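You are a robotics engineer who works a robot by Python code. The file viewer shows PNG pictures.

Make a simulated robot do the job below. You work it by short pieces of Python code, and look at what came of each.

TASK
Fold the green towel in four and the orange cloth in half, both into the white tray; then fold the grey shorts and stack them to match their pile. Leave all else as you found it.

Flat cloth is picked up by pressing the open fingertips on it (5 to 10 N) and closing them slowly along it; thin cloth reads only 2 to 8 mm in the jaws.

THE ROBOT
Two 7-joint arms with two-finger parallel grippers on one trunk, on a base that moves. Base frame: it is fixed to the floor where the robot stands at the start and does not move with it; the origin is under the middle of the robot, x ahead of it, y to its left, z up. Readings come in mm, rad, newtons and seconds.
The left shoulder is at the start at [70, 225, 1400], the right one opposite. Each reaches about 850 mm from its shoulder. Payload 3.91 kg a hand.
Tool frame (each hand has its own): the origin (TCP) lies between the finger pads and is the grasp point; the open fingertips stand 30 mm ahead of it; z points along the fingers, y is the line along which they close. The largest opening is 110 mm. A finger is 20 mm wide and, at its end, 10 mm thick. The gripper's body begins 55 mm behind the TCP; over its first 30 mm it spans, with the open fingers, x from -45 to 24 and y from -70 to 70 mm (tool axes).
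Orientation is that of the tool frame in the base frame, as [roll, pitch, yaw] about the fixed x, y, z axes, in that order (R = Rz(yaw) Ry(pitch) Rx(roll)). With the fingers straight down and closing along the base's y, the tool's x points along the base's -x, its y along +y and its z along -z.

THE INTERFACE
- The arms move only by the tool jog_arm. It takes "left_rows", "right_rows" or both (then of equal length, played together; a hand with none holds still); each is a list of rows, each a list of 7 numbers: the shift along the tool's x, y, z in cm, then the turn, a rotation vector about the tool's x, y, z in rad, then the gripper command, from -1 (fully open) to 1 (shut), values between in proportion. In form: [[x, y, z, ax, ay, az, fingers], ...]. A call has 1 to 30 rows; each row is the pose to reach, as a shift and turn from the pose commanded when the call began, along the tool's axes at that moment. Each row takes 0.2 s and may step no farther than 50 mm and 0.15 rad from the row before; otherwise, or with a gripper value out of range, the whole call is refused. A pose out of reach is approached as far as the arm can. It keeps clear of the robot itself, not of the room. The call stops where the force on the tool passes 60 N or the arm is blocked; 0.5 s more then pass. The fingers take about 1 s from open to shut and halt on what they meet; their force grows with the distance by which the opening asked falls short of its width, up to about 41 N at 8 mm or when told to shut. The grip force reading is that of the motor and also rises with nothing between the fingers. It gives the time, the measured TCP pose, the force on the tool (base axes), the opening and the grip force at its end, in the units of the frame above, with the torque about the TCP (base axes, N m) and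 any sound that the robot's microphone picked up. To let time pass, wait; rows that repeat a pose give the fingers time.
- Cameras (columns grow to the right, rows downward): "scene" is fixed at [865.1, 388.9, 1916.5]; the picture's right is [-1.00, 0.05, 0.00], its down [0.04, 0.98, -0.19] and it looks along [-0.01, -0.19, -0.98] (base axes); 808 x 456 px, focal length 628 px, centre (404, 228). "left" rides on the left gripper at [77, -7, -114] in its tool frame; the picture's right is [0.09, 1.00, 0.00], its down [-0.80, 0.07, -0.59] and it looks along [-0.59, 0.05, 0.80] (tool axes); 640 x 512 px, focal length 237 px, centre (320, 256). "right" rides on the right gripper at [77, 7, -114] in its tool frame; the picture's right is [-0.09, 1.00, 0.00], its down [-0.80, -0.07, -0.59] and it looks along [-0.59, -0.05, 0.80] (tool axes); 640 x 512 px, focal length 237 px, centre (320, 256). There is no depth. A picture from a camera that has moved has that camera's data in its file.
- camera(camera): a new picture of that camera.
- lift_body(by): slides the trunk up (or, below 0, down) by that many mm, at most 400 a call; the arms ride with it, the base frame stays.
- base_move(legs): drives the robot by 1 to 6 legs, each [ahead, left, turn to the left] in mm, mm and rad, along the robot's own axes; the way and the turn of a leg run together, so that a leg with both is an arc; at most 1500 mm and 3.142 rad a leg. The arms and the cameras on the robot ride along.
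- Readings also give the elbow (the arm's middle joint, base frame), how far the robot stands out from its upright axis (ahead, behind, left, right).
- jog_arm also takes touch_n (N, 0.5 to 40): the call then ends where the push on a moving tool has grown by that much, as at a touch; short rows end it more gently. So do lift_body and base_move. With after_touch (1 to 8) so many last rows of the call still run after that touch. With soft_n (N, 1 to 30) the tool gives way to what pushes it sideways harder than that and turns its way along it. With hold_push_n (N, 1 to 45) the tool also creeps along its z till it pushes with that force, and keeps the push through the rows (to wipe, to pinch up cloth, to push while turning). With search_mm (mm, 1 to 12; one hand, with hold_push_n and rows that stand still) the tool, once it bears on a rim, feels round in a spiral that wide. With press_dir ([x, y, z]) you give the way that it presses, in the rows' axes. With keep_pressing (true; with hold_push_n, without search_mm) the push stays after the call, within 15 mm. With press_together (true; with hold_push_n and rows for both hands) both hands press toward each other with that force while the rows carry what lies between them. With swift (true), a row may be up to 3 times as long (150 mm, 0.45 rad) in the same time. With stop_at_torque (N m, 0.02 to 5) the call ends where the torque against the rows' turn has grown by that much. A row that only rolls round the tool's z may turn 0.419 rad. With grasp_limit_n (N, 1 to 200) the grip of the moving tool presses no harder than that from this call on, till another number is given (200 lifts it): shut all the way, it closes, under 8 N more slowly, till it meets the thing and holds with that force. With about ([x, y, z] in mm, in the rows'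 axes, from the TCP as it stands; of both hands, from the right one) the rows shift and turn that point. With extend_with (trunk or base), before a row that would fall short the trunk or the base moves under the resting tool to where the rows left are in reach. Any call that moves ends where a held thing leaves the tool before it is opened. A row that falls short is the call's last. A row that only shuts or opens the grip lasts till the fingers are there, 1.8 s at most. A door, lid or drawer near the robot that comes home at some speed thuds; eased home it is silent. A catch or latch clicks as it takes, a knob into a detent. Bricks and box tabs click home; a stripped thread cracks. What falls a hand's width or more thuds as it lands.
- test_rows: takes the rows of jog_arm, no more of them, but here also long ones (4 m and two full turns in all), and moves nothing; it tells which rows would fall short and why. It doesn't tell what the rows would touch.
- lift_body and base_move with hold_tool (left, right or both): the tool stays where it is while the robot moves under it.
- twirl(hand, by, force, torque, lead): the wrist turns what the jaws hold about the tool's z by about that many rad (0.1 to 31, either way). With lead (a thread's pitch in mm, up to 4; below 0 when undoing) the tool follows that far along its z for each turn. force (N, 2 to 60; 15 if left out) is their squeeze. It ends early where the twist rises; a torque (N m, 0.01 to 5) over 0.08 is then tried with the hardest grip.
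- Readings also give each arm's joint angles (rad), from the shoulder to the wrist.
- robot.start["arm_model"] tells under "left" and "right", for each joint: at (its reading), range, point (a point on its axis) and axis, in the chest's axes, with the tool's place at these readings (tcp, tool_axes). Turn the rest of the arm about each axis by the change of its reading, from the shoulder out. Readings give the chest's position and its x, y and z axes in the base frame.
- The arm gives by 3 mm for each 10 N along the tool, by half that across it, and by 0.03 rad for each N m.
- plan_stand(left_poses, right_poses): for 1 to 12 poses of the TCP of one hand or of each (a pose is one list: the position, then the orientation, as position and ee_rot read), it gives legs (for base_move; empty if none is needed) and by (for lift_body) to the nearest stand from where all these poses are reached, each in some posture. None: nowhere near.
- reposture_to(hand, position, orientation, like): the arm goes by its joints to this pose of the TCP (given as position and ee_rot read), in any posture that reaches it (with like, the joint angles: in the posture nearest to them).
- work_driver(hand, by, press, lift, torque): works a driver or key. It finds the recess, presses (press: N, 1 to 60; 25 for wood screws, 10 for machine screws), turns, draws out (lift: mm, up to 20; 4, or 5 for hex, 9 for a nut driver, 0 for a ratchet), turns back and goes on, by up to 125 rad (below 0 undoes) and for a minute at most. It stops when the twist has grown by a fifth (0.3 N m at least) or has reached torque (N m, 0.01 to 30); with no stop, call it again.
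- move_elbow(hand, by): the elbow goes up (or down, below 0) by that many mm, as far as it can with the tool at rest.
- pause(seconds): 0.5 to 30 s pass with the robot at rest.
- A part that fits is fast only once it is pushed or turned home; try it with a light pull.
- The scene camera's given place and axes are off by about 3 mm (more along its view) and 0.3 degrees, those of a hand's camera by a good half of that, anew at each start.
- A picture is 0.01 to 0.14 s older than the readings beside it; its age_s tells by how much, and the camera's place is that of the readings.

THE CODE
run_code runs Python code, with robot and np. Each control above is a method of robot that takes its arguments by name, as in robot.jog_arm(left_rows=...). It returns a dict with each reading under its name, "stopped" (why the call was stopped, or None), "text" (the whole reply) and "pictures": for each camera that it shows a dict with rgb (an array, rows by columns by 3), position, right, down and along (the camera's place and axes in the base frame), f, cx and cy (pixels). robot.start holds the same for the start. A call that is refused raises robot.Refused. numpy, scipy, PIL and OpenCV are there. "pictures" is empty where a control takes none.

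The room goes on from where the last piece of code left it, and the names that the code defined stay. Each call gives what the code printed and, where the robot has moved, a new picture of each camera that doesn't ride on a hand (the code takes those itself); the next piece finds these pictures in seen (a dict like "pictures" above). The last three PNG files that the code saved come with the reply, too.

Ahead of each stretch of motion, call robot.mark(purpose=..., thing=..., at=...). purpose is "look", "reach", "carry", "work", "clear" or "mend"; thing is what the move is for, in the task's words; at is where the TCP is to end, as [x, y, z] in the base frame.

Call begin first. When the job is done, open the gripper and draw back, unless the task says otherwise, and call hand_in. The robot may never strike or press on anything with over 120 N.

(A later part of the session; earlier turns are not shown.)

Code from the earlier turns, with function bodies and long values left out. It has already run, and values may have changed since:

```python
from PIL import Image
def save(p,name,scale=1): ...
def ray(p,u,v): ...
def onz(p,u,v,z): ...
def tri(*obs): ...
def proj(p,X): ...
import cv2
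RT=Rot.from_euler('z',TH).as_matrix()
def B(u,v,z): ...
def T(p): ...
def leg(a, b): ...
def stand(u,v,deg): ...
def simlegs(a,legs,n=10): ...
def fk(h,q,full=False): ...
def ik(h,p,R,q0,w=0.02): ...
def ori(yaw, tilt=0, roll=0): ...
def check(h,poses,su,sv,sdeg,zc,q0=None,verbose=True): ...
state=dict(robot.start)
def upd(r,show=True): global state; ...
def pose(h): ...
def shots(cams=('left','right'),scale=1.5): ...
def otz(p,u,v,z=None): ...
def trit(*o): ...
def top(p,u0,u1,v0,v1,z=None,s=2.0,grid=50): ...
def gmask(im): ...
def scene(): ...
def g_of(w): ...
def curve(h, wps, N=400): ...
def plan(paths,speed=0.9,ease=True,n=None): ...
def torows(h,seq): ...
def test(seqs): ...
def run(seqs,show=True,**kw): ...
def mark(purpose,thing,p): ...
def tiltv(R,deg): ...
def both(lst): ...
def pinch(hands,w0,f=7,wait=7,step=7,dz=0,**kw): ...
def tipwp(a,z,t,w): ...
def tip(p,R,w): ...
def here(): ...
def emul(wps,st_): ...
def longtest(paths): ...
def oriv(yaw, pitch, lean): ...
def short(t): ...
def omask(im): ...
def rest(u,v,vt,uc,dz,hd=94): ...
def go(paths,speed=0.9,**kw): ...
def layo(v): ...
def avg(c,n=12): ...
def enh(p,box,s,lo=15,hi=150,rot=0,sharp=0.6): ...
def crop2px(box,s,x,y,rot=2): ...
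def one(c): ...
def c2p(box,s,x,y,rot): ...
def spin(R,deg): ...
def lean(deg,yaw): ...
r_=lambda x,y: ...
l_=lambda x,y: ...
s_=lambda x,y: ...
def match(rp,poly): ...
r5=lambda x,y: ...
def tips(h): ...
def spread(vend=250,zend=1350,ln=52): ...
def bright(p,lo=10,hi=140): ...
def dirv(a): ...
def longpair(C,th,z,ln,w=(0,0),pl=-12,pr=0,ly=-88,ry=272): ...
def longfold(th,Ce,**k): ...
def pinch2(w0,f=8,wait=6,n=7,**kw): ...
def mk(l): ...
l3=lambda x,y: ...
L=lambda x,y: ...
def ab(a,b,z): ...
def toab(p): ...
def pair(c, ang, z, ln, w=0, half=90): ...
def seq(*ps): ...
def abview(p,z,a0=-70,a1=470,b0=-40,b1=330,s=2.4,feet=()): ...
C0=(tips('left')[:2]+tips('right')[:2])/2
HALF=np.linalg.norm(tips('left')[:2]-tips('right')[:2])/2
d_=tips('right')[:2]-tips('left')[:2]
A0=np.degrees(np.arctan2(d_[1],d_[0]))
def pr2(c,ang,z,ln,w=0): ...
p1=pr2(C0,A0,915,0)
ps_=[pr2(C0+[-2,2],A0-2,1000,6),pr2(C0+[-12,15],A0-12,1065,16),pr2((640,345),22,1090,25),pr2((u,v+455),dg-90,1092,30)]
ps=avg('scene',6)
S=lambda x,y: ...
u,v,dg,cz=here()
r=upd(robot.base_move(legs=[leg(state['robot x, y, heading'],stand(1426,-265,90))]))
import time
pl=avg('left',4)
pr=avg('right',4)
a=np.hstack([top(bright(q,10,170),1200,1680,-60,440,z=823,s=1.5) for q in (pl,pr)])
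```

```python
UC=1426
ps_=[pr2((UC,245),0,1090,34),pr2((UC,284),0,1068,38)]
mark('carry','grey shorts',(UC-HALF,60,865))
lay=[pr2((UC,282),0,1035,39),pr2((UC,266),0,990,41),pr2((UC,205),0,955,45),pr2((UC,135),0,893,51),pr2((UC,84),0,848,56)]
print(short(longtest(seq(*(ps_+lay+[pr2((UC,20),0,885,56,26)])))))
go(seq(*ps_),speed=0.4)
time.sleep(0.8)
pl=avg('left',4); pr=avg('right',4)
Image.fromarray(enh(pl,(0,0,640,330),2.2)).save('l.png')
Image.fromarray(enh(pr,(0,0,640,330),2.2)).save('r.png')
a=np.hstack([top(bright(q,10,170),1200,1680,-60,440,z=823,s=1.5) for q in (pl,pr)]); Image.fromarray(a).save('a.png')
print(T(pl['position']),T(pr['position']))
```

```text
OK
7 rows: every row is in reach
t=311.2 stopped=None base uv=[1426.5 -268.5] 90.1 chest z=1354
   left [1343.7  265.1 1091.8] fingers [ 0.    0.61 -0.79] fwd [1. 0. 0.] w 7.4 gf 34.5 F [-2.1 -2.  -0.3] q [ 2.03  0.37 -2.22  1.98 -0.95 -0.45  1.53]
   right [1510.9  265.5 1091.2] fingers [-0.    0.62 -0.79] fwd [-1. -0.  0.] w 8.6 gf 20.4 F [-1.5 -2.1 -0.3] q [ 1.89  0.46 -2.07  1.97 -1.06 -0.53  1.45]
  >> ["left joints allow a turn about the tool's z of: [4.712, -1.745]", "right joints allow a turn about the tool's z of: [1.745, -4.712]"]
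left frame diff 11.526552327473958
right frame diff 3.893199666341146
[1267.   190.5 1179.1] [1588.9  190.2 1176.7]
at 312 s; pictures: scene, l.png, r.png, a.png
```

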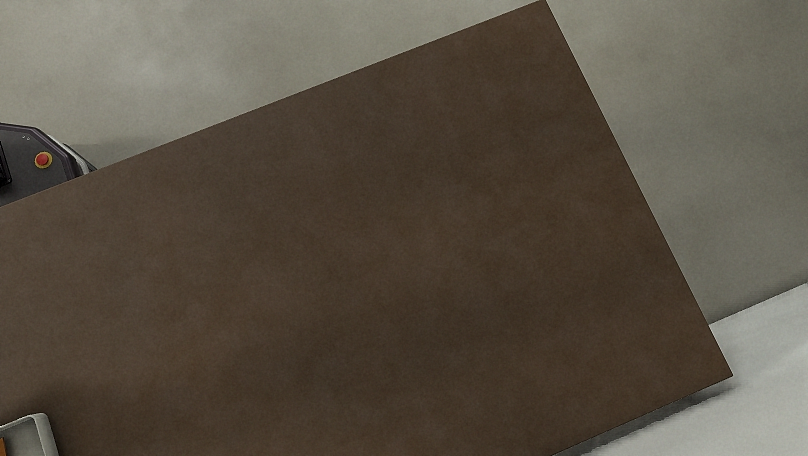

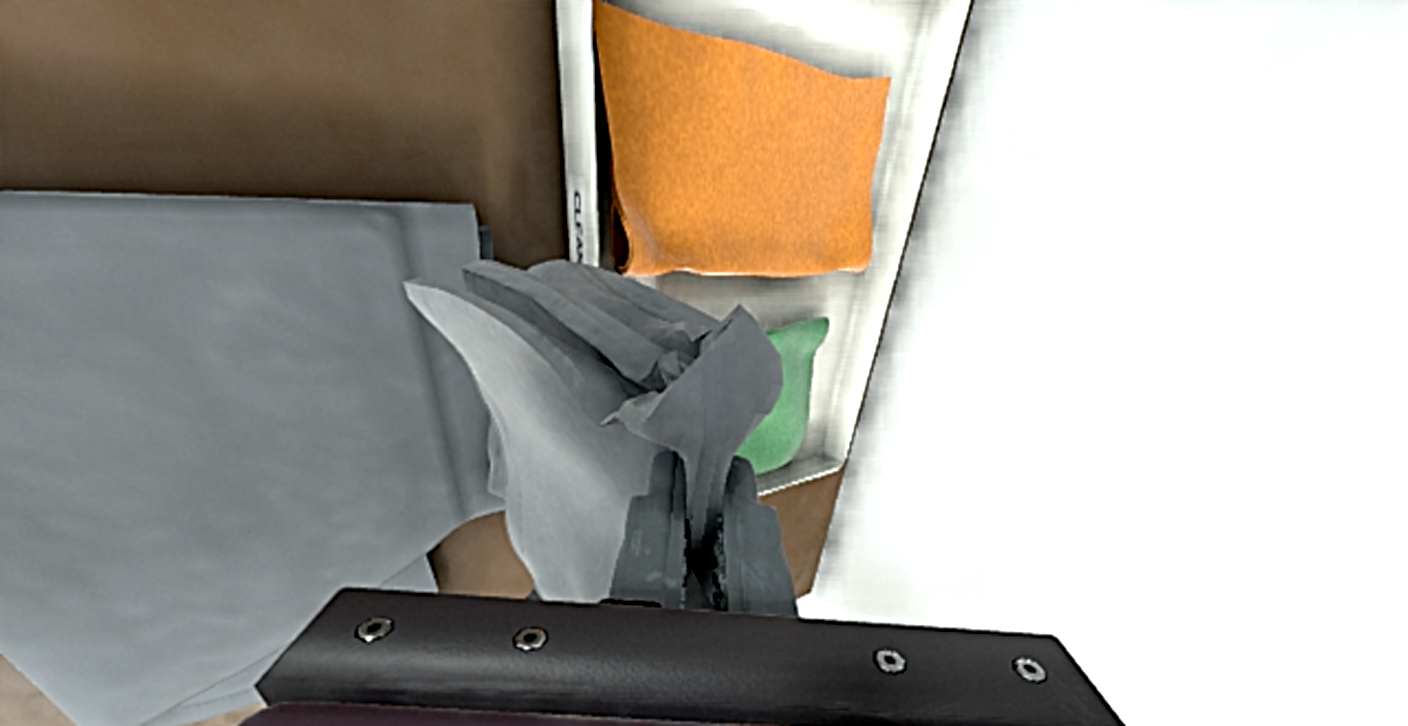

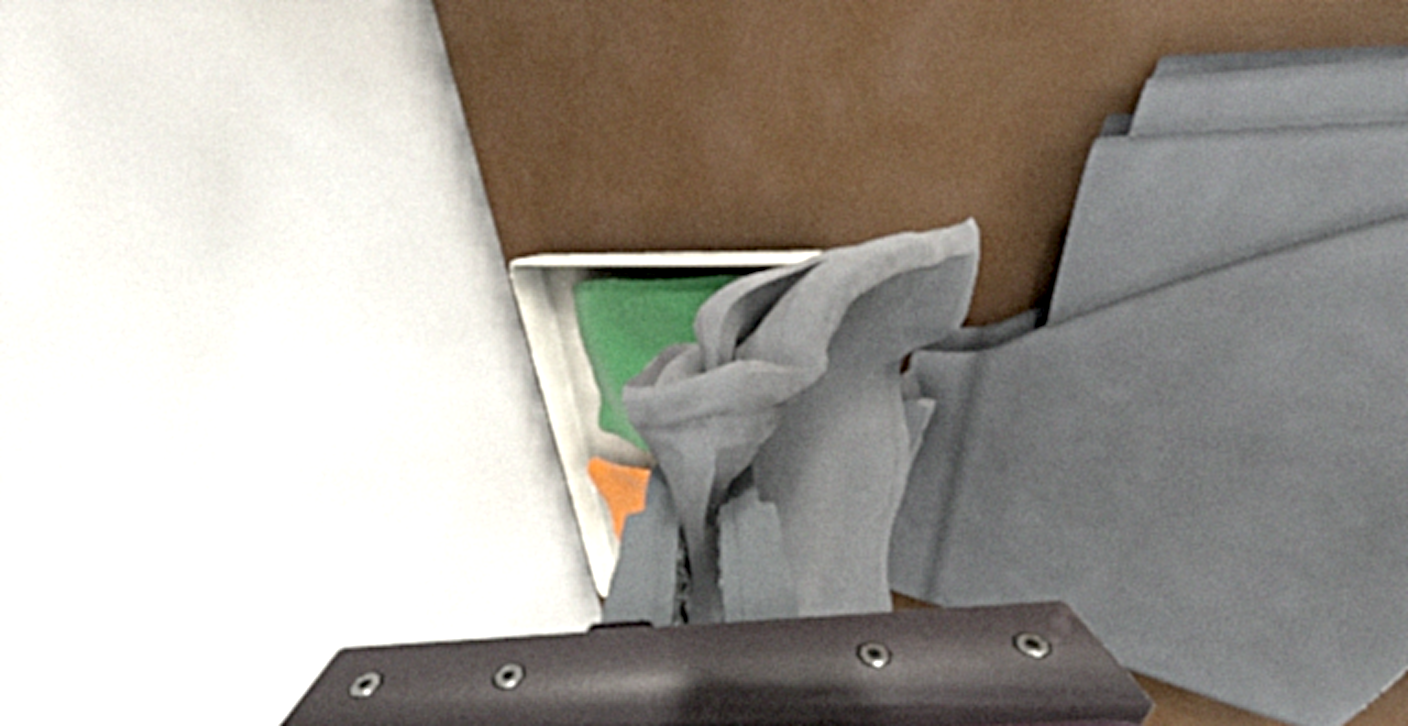

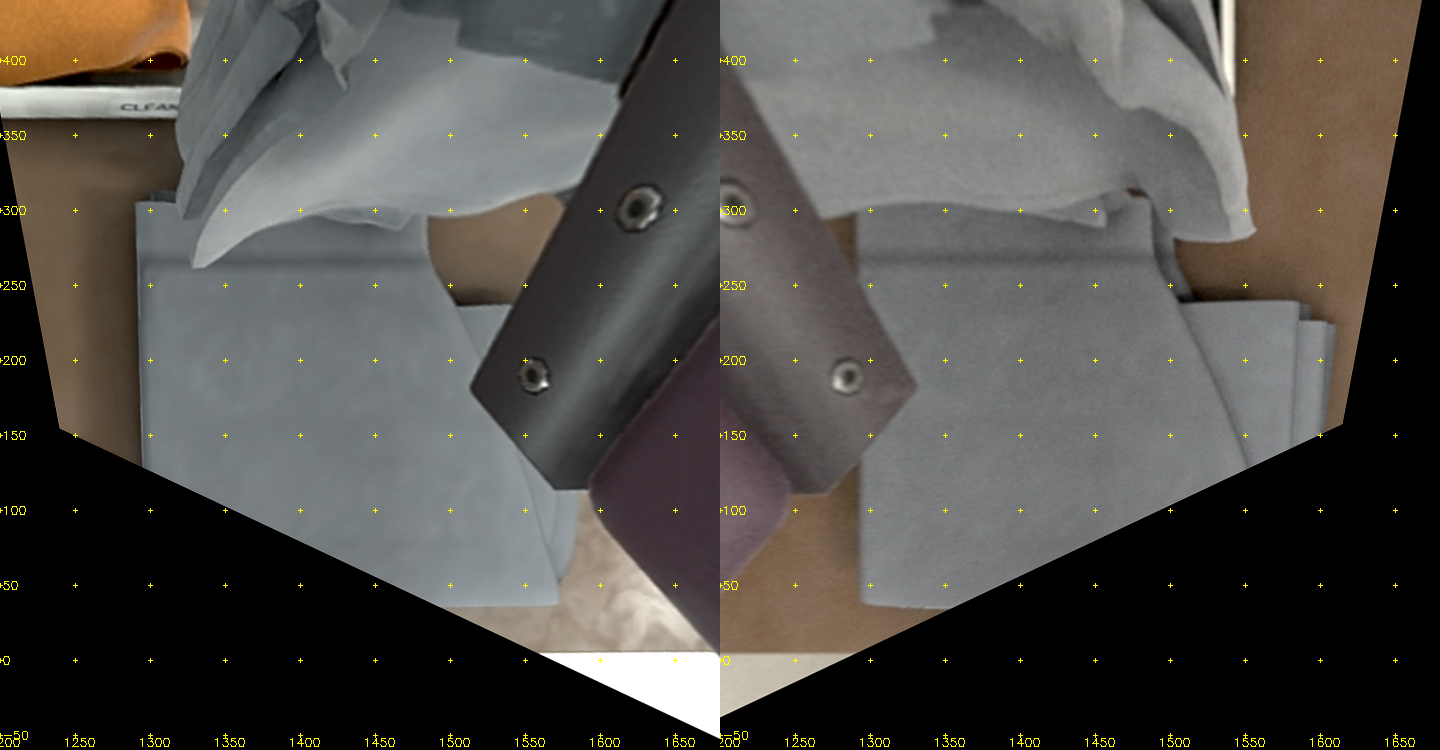

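```python
lay=[pr2((UC,310),0,1060,39),pr2((UC,307),0,1028,40),pr2((UC,280),0,988,42),pr2((UC,215),0,955,46),pr2((UC,145),0,897,52),pr2((UC,98),0,856,56)]
mark('carry','grey shorts',lay[-1]['left'][0])
go(seq(*lay),speed=0.42)
pl=avg('left',4); pr=avg('right',6)
Image.fromarray(enh(pl,(0,0,640,330),2.2)).save('l.png')
Image.fromarray(enh(pr,(0,0,640,330),2.2)).save('r.png')
a=np.hstack([top(bright(q,10,170),1200,1680,-60,440,z=828,s=1.5) for q in (pl,pr)]); Image.fromarray(a).save('a.png')
print(T(pl['position']),T(pr['position']),tips('left'),tips('right'))
```

```text
18 rows: every row is in reach
t=316.2 stopped=None base uv=[1426.5 -268.5] 90.1 chest z=1354
   left [1342.5   74.1  871.9] fingers [ 0.    0.83 -0.55] fwd [ 1. -0.  0.] w 7.4 gf 34.0 F [-1.3 -0.4  0.4] q [ 1.15  0.2  -2.43  1.87 -0.81 -1.63  1.64]
   right [1509.6   72.6  873.1] fingers [-0.    0.83 -0.56] fwd [-1. -0. -0.] w 8.2 gf 20.0 F [-1.   0.1  1.7] q [ 1.11  0.21 -2.37  1.86 -0.93 -1.64  1.71]
  >> ["left joints allow a turn about the tool's z of: [1.222, -1.745]", "right joints allow a turn about the tool's z of: [1.745, -1.222]"]
left frame diff 3.1129384358723957
right frame diff 9.955281575520834
[1265.1  -23.9  930.6] [1587.4  -25.4  932. ] [1342.5   99.1  855.3] [1509.6   97.4  856.3]
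at 317 s; pictures: scene, l.png, r.png, a.png
```

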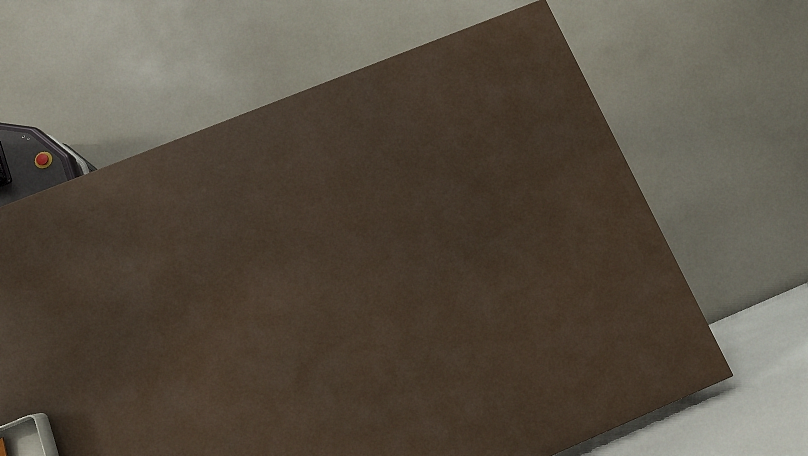

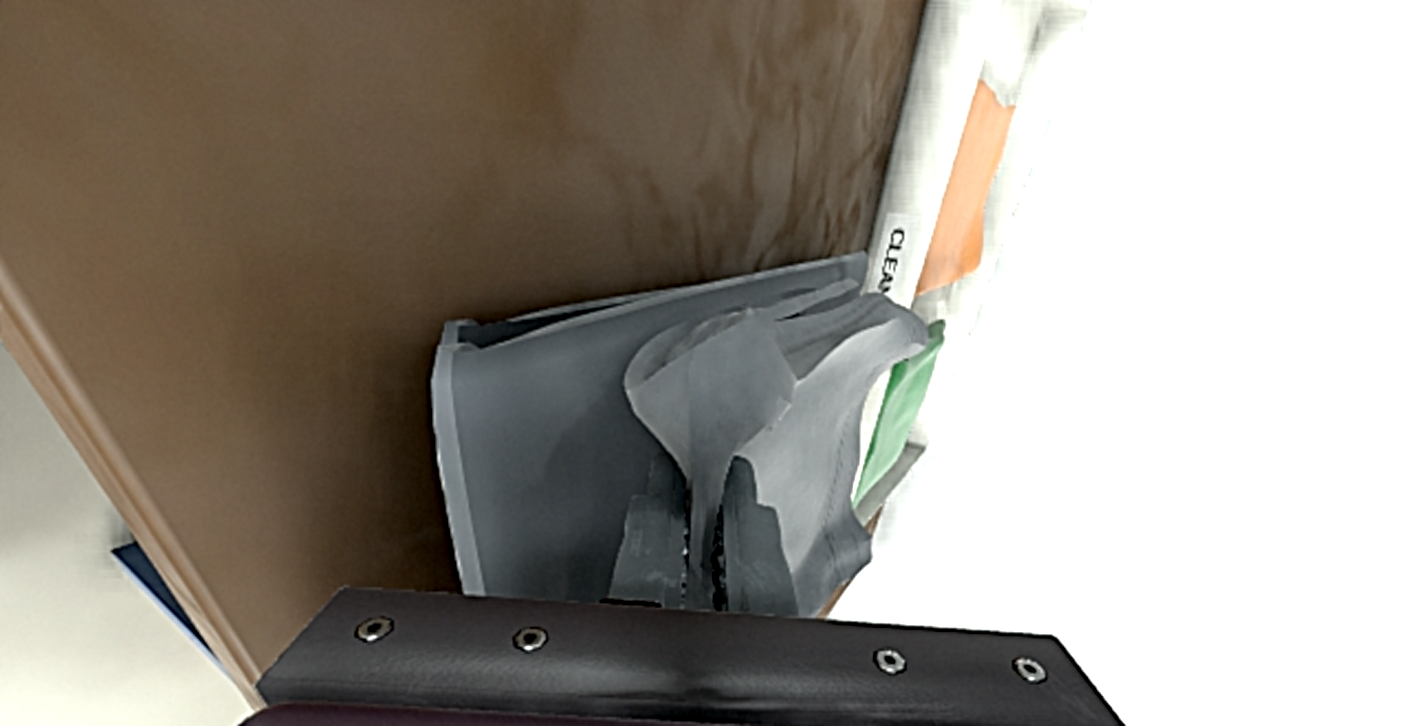

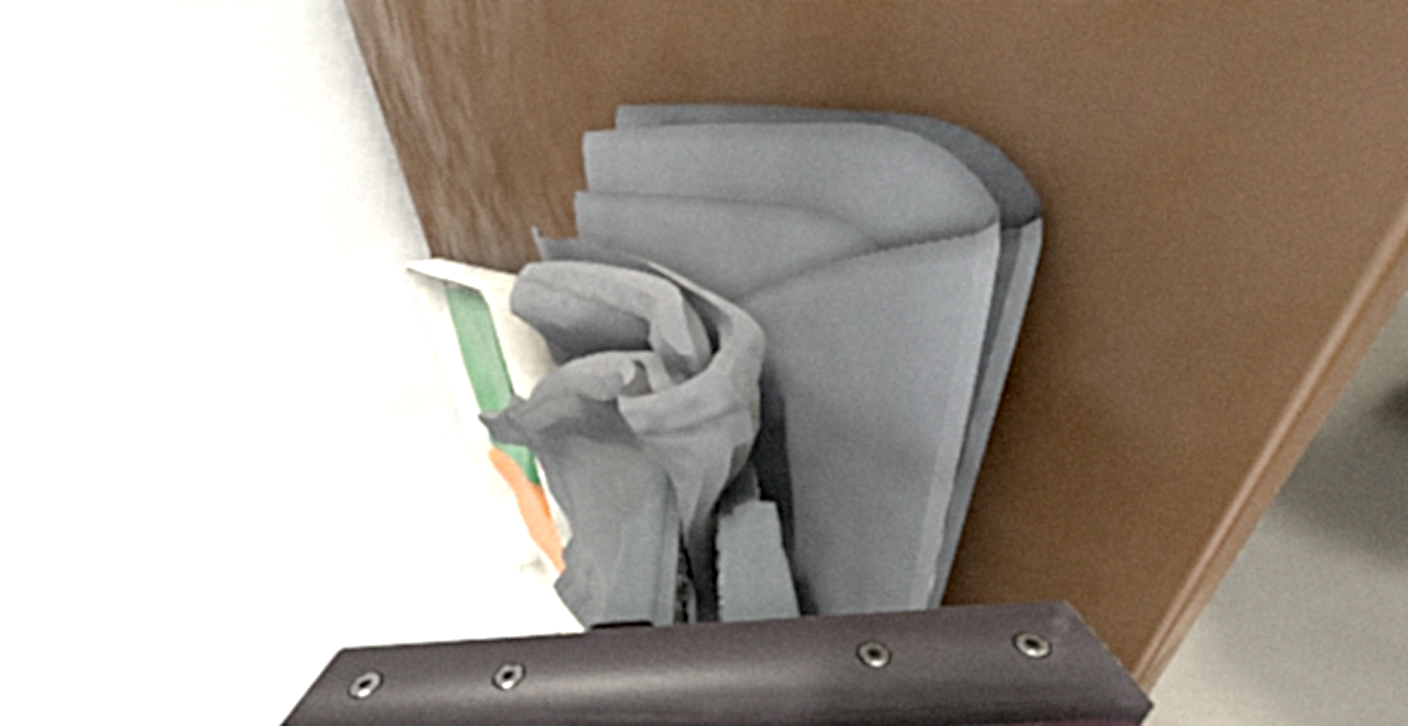

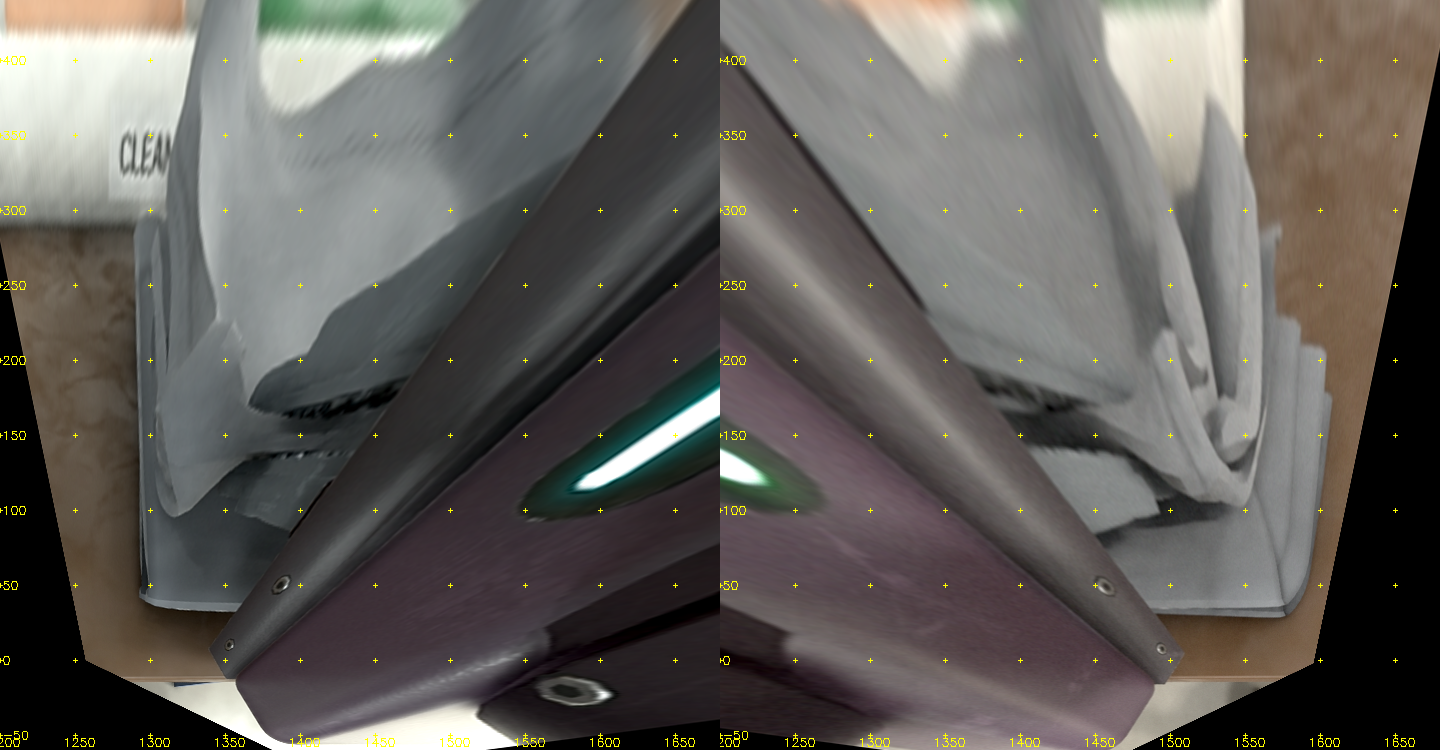

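```python
pl=avg('left',10); pr=avg('right',20)
def view(p,look,fov=60,w=1300,h=800,lo=15,hi=170):
    # upright virtual view from the same place toward a table-frame point
    c=T(p['position']); z=np.array(look,float)-c; z/=np.linalg.norm(z); x=np.cross(z,[0,0,1]); x/=np.linalg.norm(x); y=np.cross(z,x)
    f=w/2/np.tan(np.radians(fov/2)); xx,yy=np.meshgrid((np.arange(w)-w/2+.5)/f,(np.arange(h)-h/2+.5)/f)
    X=(z+xx[...,None]*x+yy[...,None]*y)@RT.T; d=X@p['along']; d=np.where(d>1e-3,d,1e-3)
    mx=(p['cx']+p['f']*(X@p['right'])/d-.5).astype('f4');my=(p['cy']+p['f']*(X@p['down'])/d-.5).astype('f4')
    a=cv2.remap(p['rgb'].astype('f4'),np.clip(mx,-10,5000),np.clip(my,-10,5000),cv2.INTER_CUBIC)
    a=a+0.7*(a-cv2.GaussianBlur(a,(0,0),8))
    im=(np.clip((a-lo)/(hi-lo),0,1)**0.8*255).astype('u1')
    def toray(px,py):
        X=(z+(px-w/2+.5)/f*x+(py-h/2+.5)/f*y)@RT.T; d=X@p['along']
        return (p,p['cx']+p['f']*(X@p['right'])/d,p['cy']+p['f']*(X@p['down'])/d)
    return im,toray
il,VL=view(pl,(1365,200,835),55); ir,VR=view(pr,(1500,200,835),55)
Image.fromarray(il).save('l.png'); Image.fromarray(ir).save('r.png')
```

```text
left frame diff 7.42298583984375
right frame diff 6.838086954752604
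at 319 s; pictures: l.png, r.png
```

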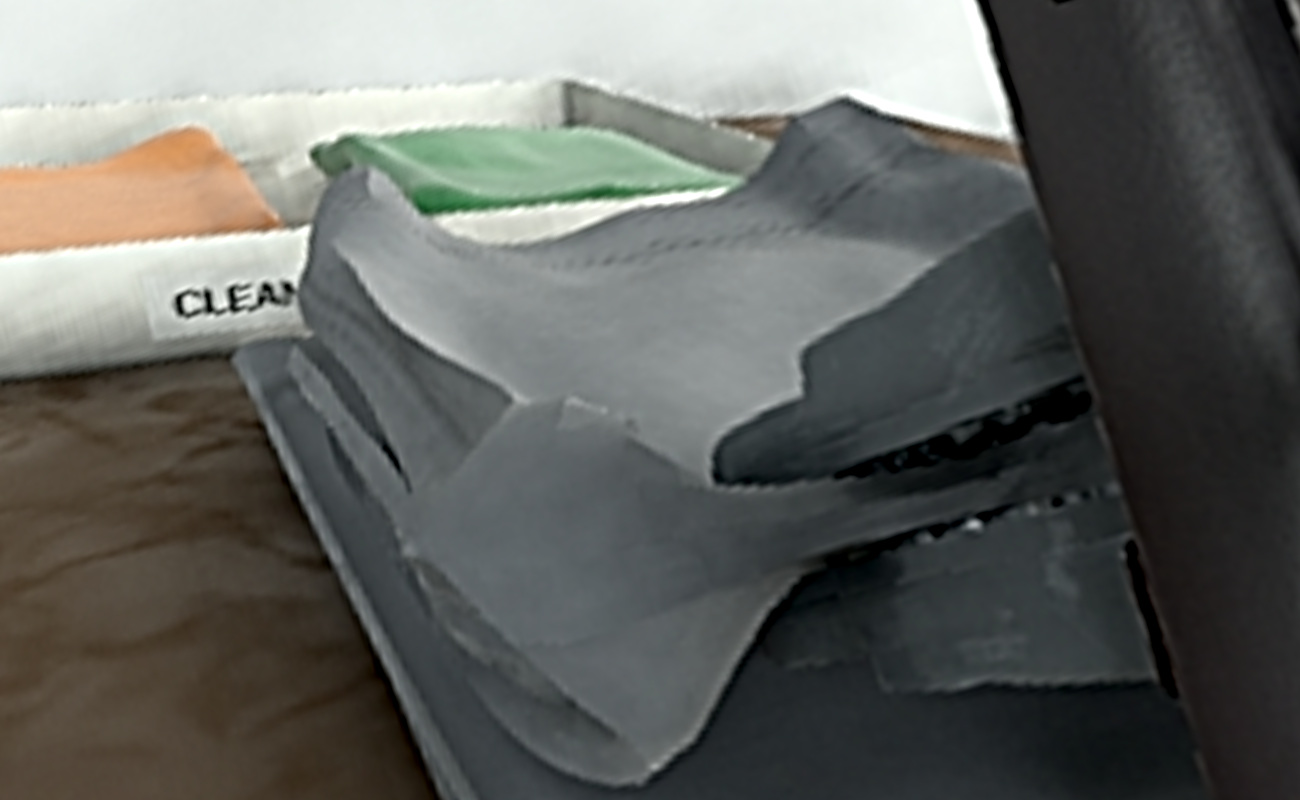

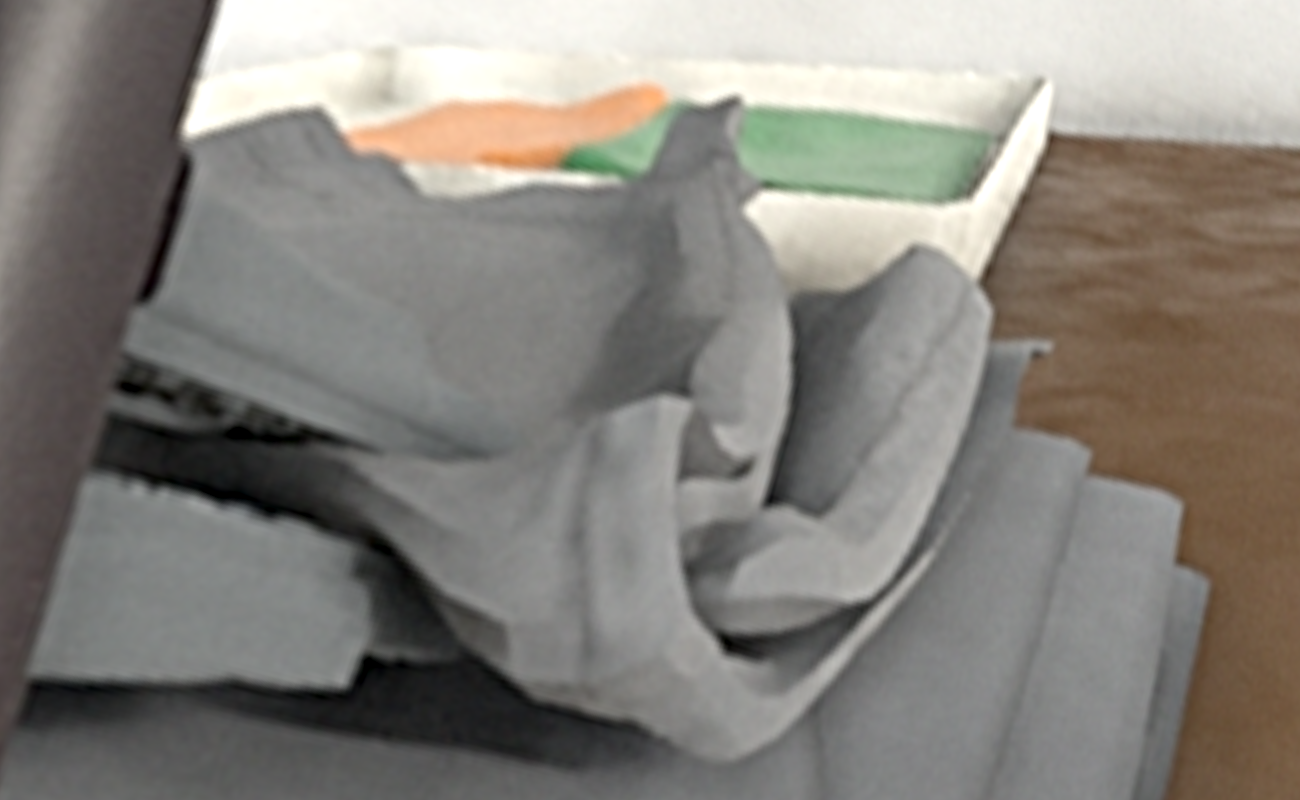

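```python
print('band left corner',trit(VL(370,168),VR(318,110)))
print('band right corner',trit(VL(843,97),VR(738,98)))
print('band left base',trit(VL(480,240),VR(420,192)))
print('band right base',trit(VL(745,185),VR(635,180)))
print('leg corner right',otz(*VR(1048,345),826),'leg corner left',otz(*VL(295,352),832))
print('pile far left',otz(*VL(235,352),823),'pile legs corner',otz(*VR(1088,450),820))
```

```text
band left corner (array([1335.2,  323.2,  866. ]), [1.4, 1.4])
band right corner (array([1482. ,  314.4,  878.5]), [1.7, 1.7])
band left base (array([1367.5,  330.1,  840.4]), [1.0, 1.0])
band right base (array([1449.7,  317.2,  852.8]), [1.4, 1.4])
leg corner right [1573.3  292.7  826. ] leg corner left [1303.   270.5  832. ]
pile far left [1292.1  303.7  823. ] pile legs corner [1586.6  241.9  820. ]
at 319 s; pictures: none, as the robot has not moved
```

```python
UC=1422
fin=pr2((UC,81),0,848,56)
mark('carry','grey shorts',fin['left'][0])
s0=plan(seq(fin),speed=0.3)
chk=seq(fin,pr2((UC,45),0,853,54,30),pr2((UC,15),0,866,50,30),pr2((UC,5),0,915,40,40),pair((UC,70),0,1030,22,60,half=120))
print(short(longtest(chk)))
t=longtest(chk)
if 'every row' in t:
    run(s0)
    mark('clear','grey shorts',chk['left'][-1][0])
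    op={h:[(fin[h][0],fin[h][1],30)]*3 for h in fin}
    s2=plan({h:chk[h][1:3] for h in chk},speed=0.4)
    s2={h:[(p,R,30) for p,R,w in s2[h]] for h in s2}
    run({h:op[h]+s2[h] for h in op})
    pl=avg('left',4); pr=avg('right',6)
    il,VL=view(pl,(1390,150,835),80); ir,VR=view(pr,(1470,150,835),80)
    Image.fromarray(il).save('l.png'); Image.fromarray(ir).save('r.png')
```

```text
left 5  the arm would meet the robot's body; short by 9.0
at 319 s; pictures: scene
```

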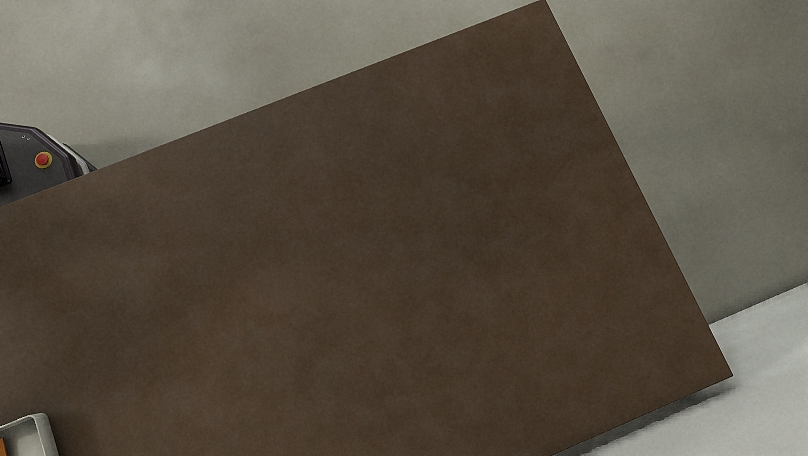

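```python
chk=seq(fin,pr2((UC,45),0,853,54,30),pr2((UC,15),0,866,50,30))
t=longtest(chk); print(short(t))
if 'every row' in t:
    mark('carry','grey shorts',fin['left'][0])
    run(s0)
    mark('clear','grey shorts',chk['left'][-1][0])
    op={h:[(fin[h][0],fin[h][1],30)]*3 for h in fin}
    s2=plan({h:chk[h][1:3] for h in chk},speed=0.4)
    s2={h:[(p,R,30) for p,R,w in s2[h]] for h in s2}
    run({h:op[h]+s2[h] for h in op})
    pl=avg('left',4); pr=avg('right',6)
    il,VL=view(pl,(1390,150,835),75); ir,VR=view(pr,(1470,150,835),75)
    Image.fromarray(il).save('l.png'); Image.fromarray(ir).save('r.png')
```

```text
OK
t=319.4 stopped=None base uv=[1426.5 -268.5] 90.1 chest z=1354
   left [1338.1   57.1  865.1] fingers [ 0.    0.83 -0.55] fwd [ 1. -0. -0.] w 7.4 gf 34.5 F [-1.8  0.3  0.8] q [ 1.11  0.2  -2.45  1.87 -0.79 -1.67  1.65]
   right [1505.2   56.5  865. ] fingers [-0.    0.83 -0.56] fwd [-1. -0. -0.] w 8.2 gf 19.8 F [-0.8 -1.4  1.1] q [ 1.06  0.2  -2.37  1.84 -0.91 -1.68  1.69]
  >> ["left joints allow a turn about the tool's z of: [1.222, -1.571]", "right joints allow a turn about the tool's z of: [1.745, -1.047]"]
t=321.7 stopped=None base uv=[1426.5 -268.6] 90.1 chest z=1353
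   left [1339.2   -8.   885.4] fingers [-0.    0.76 -0.65] fwd [ 1.  0. -0.] w 29.6 gf 0.1 F [-1.8  0.6  1.7] q [ 0.97  0.35 -2.31  2.04 -0.84 -1.77  1.52]
   right [1505.5   -7.7  885.4] fingers [ 0.    0.77 -0.64] fwd [-1.  0. -0.] w 30.0 gf 0.1 F [-0.3 -0.3  1.3] q [ 0.92  0.34 -2.24  2.01 -0.9  -1.8   1.52]
  >> ["left joints allow a turn about the tool's z of: [0.873, -1.745]", "right joints allow a turn about the tool's z of: [1.92, -0.698]"]
left frame diff 1.2903299967447917
right frame diff 3.220442708333333
at 322 s; pictures: scene, l.png, r.png
```

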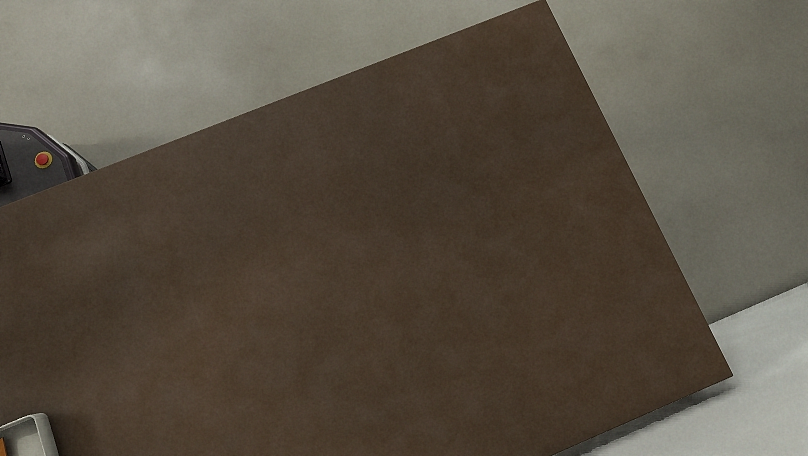

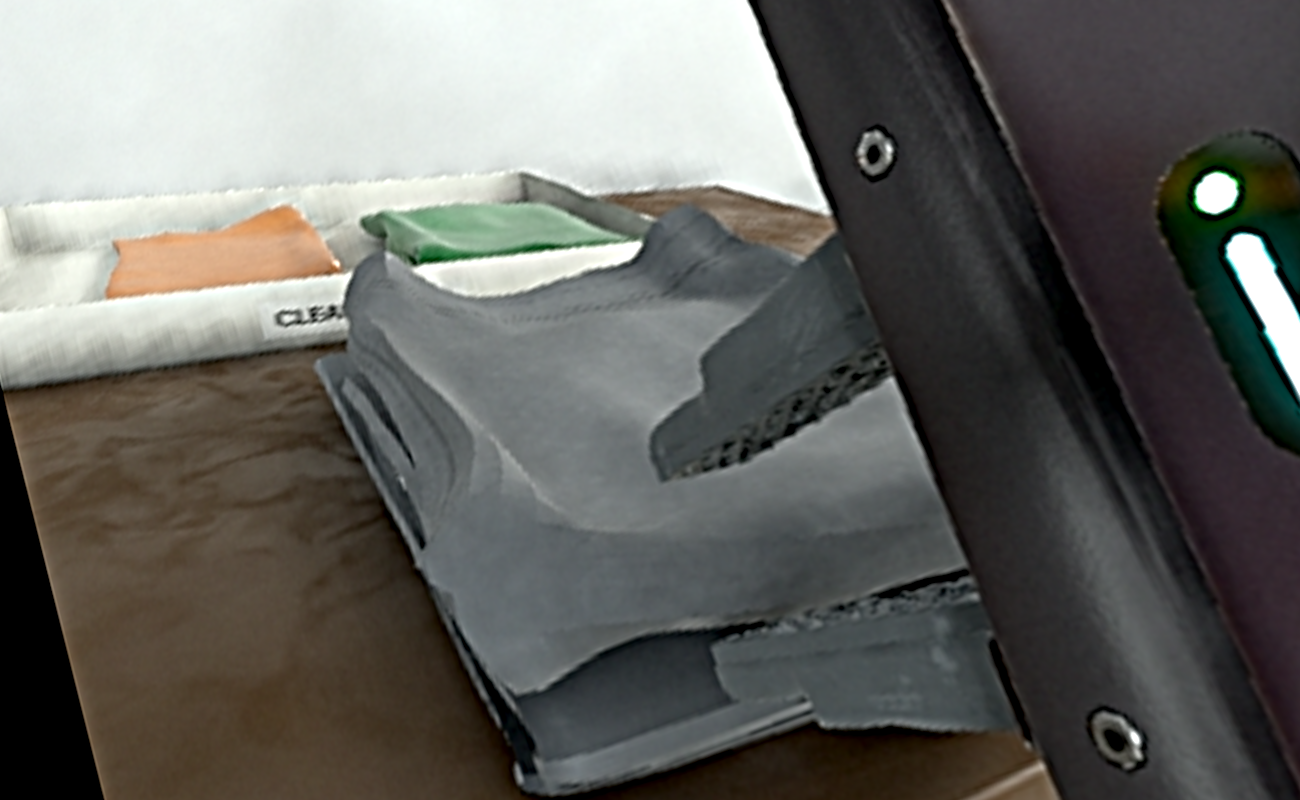

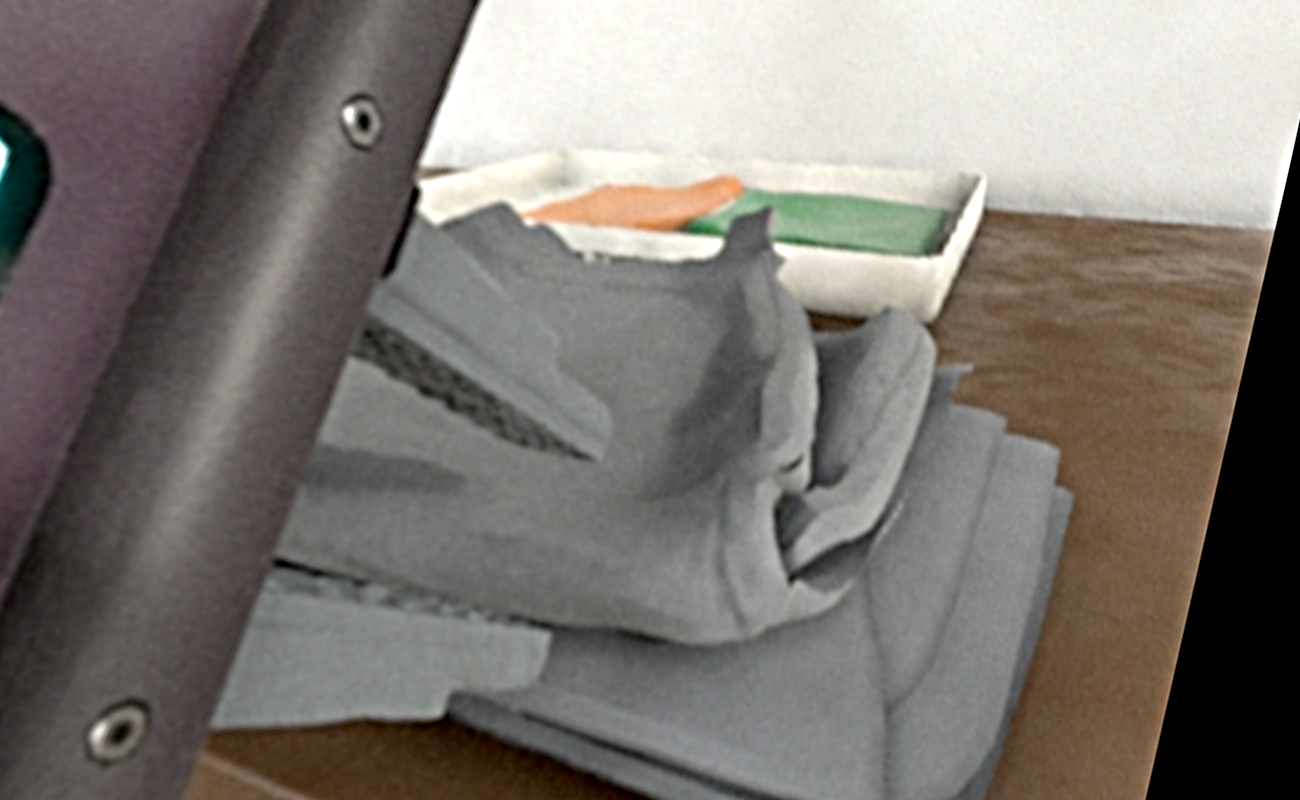

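```python
for cand in [(130,1010,25,125),(160,1010,22,125),(160,1000,15,140)]:
    pth=seq(pair((UC,12),0,905,42,34,half=88),pair((UC,cand[0]*0.45),0,970,32,40,half=105),pair((UC,cand[0]),0,cand[1],cand[2],45,half=cand[3]))
    sq=plan(pth,speed=0.75); r=test(sq)
    if 'every row' in r['text']: break
else: raise RuntimeError
print(cand)
mark('clear','grey shorts',pth['left'][-1][0])
run(sq)
pl=avg('left',6); pr=avg('right',10)
Image.fromarray(enh(pl,(0,0,640,330),2.2)).save('l.png')
Image.fromarray(enh(pr,(0,0,640,330),2.2)).save('r.png')
a=np.hstack([top(bright(q,10,170),1220,1660,-30,410,z=832,s=1.7) for q in (pl,pr)]); Image.fromarray(a).save('a.png')
print(T(pl['position']),T(pr['position']))
```

```text
8 rows: every row is in reach
(130, 1010, 25, 125)
t=324.7 stopped=None base uv=[1426.5 -268.6] 90.1 chest z=1354
   left [1297.6  118.  1037.4] fingers [-0.    0.42 -0.91] fwd [ 1. -0. -0.] w 44.5 gf 0.1 F [-1.8 -1.7  1.5] q [-0.2   0.36 -0.45  2.37  0.01 -1.66 -1.02]
   right [1547.1  116.6 1036.6] fingers [-0.    0.42 -0.91] fwd [-1. -0.  0.] w 45.2 gf 0.1 F [-0.5 -1.3  1.4] q [-0.19  0.34 -0.45  2.37 -0.11 -1.67 -0.91]
  >> ["left joints allow a turn about the tool's z of: [2.443, -0.698]", "right joints allow a turn about the tool's z of: [0.524, -2.443]"]
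left frame diff 3.2340494791666665
right frame diff 2.907798258463542
[1220.7   64.4 1139.2] [1625.    62.9 1137.5]
at 325 s; pictures: scene, l.png, r.png, a.png
```

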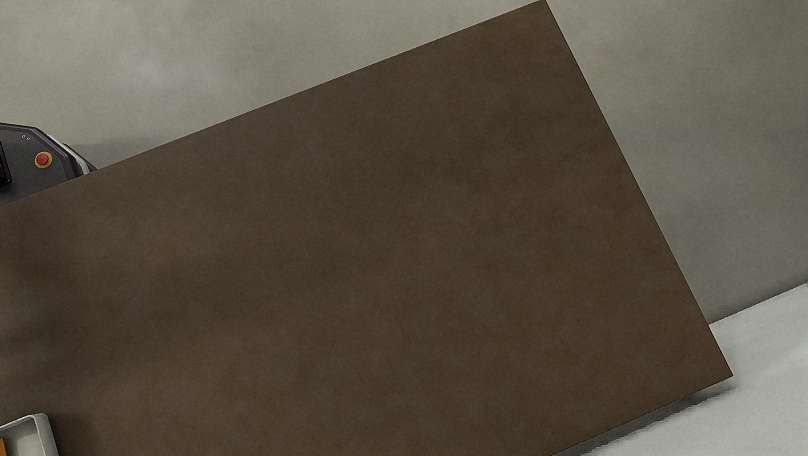

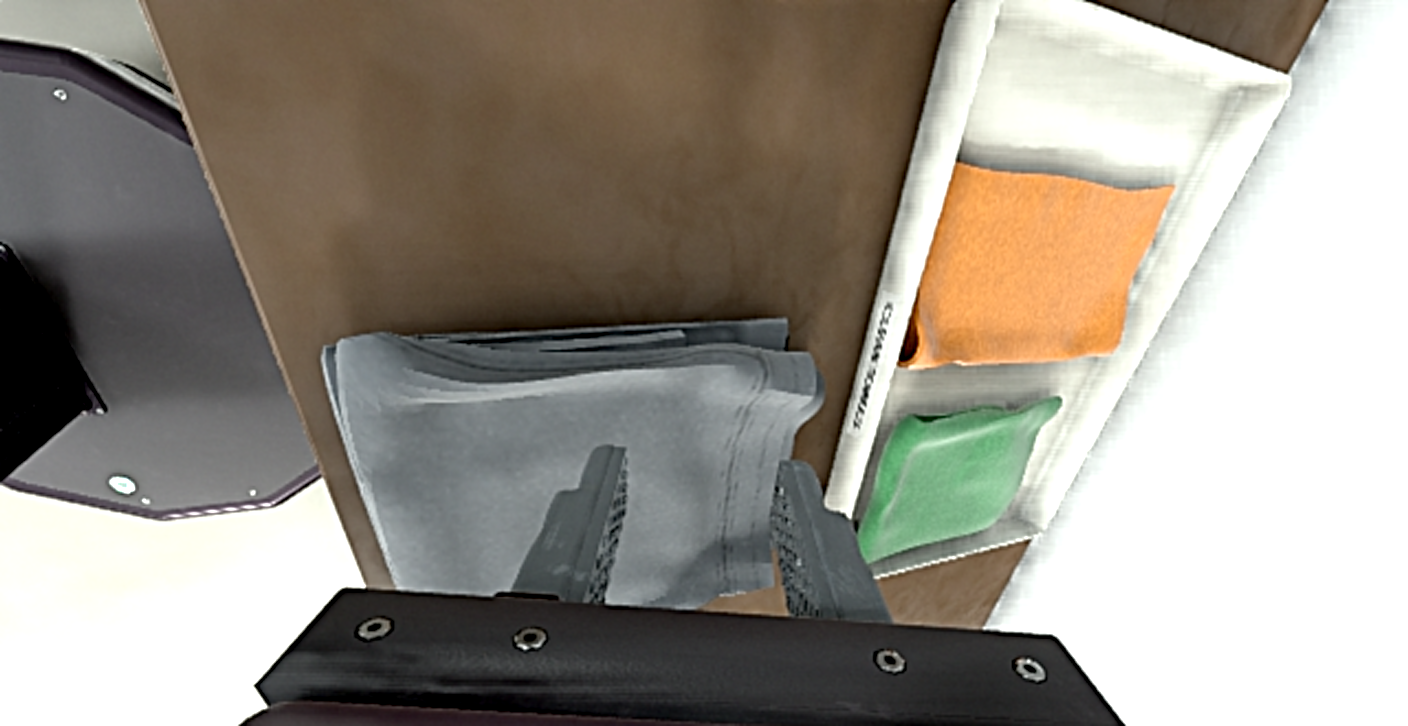

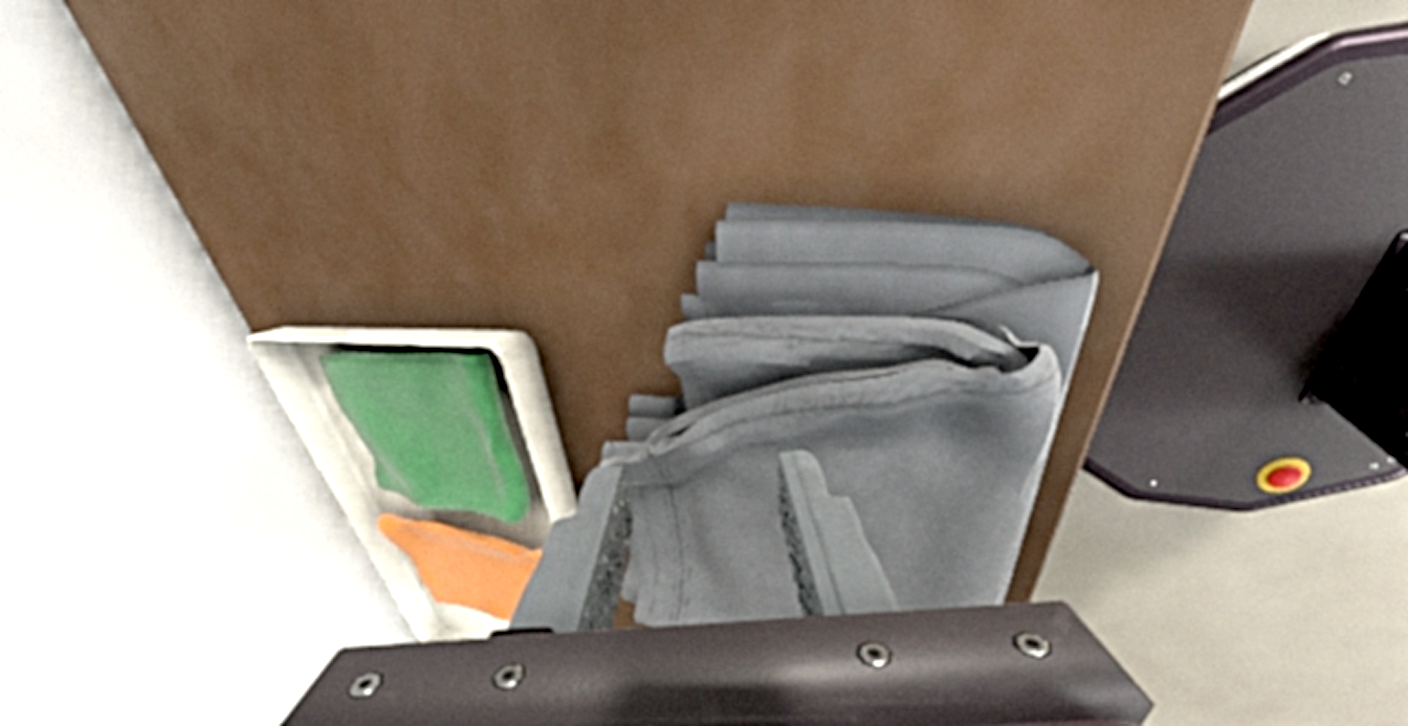

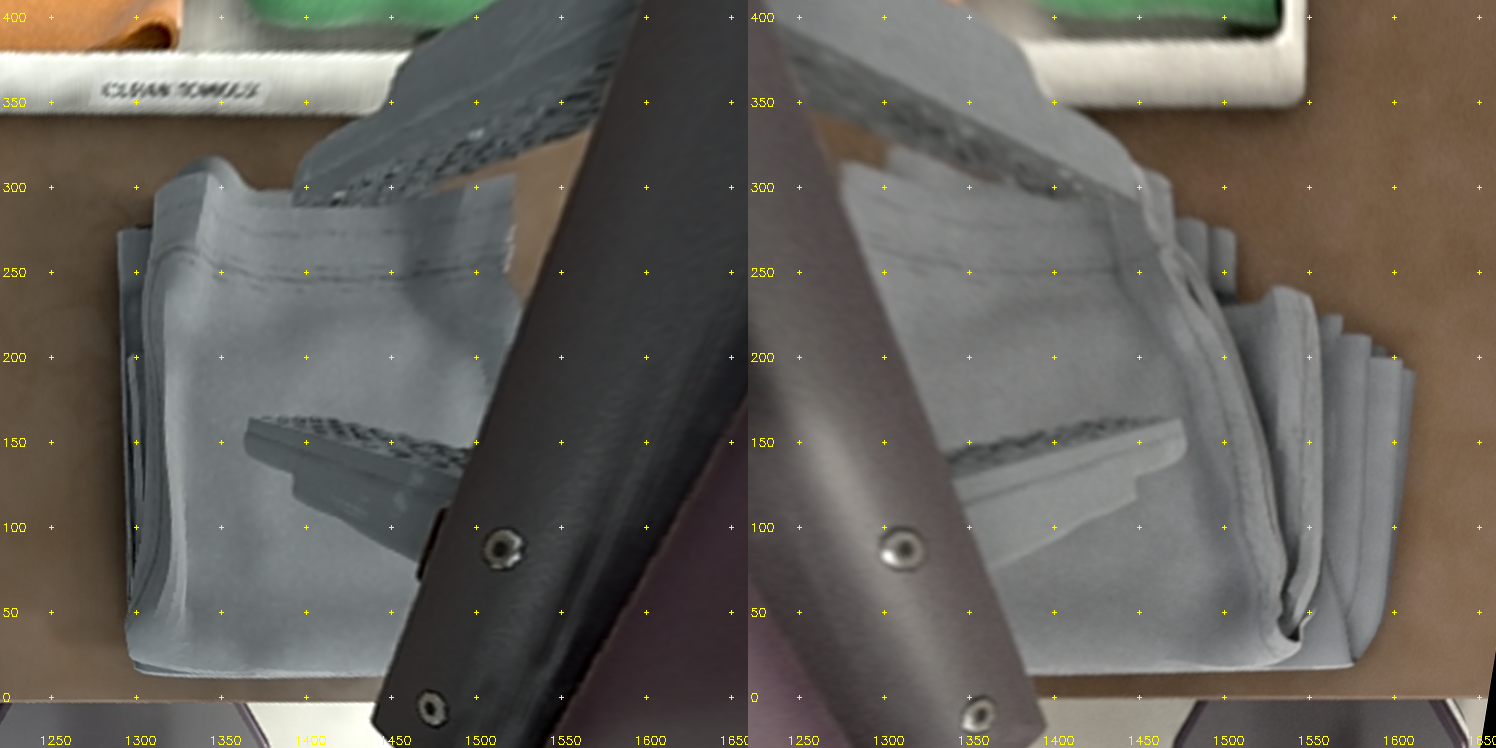

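```python
pl=avg('left',12); pr=avg('right',24)
il,VL=view(pl,(1400,170,835),62,w=1300,h=1000); ir,VR=view(pr,(1470,170,835),62,w=1300,h=1000)
Image.fromarray(il).save('l.png'); Image.fromarray(ir).save('r.png')
```

```text
left frame diff 6.193911743164063
right frame diff 10.890933227539062
at 325 s; pictures: l.png, r.png
```

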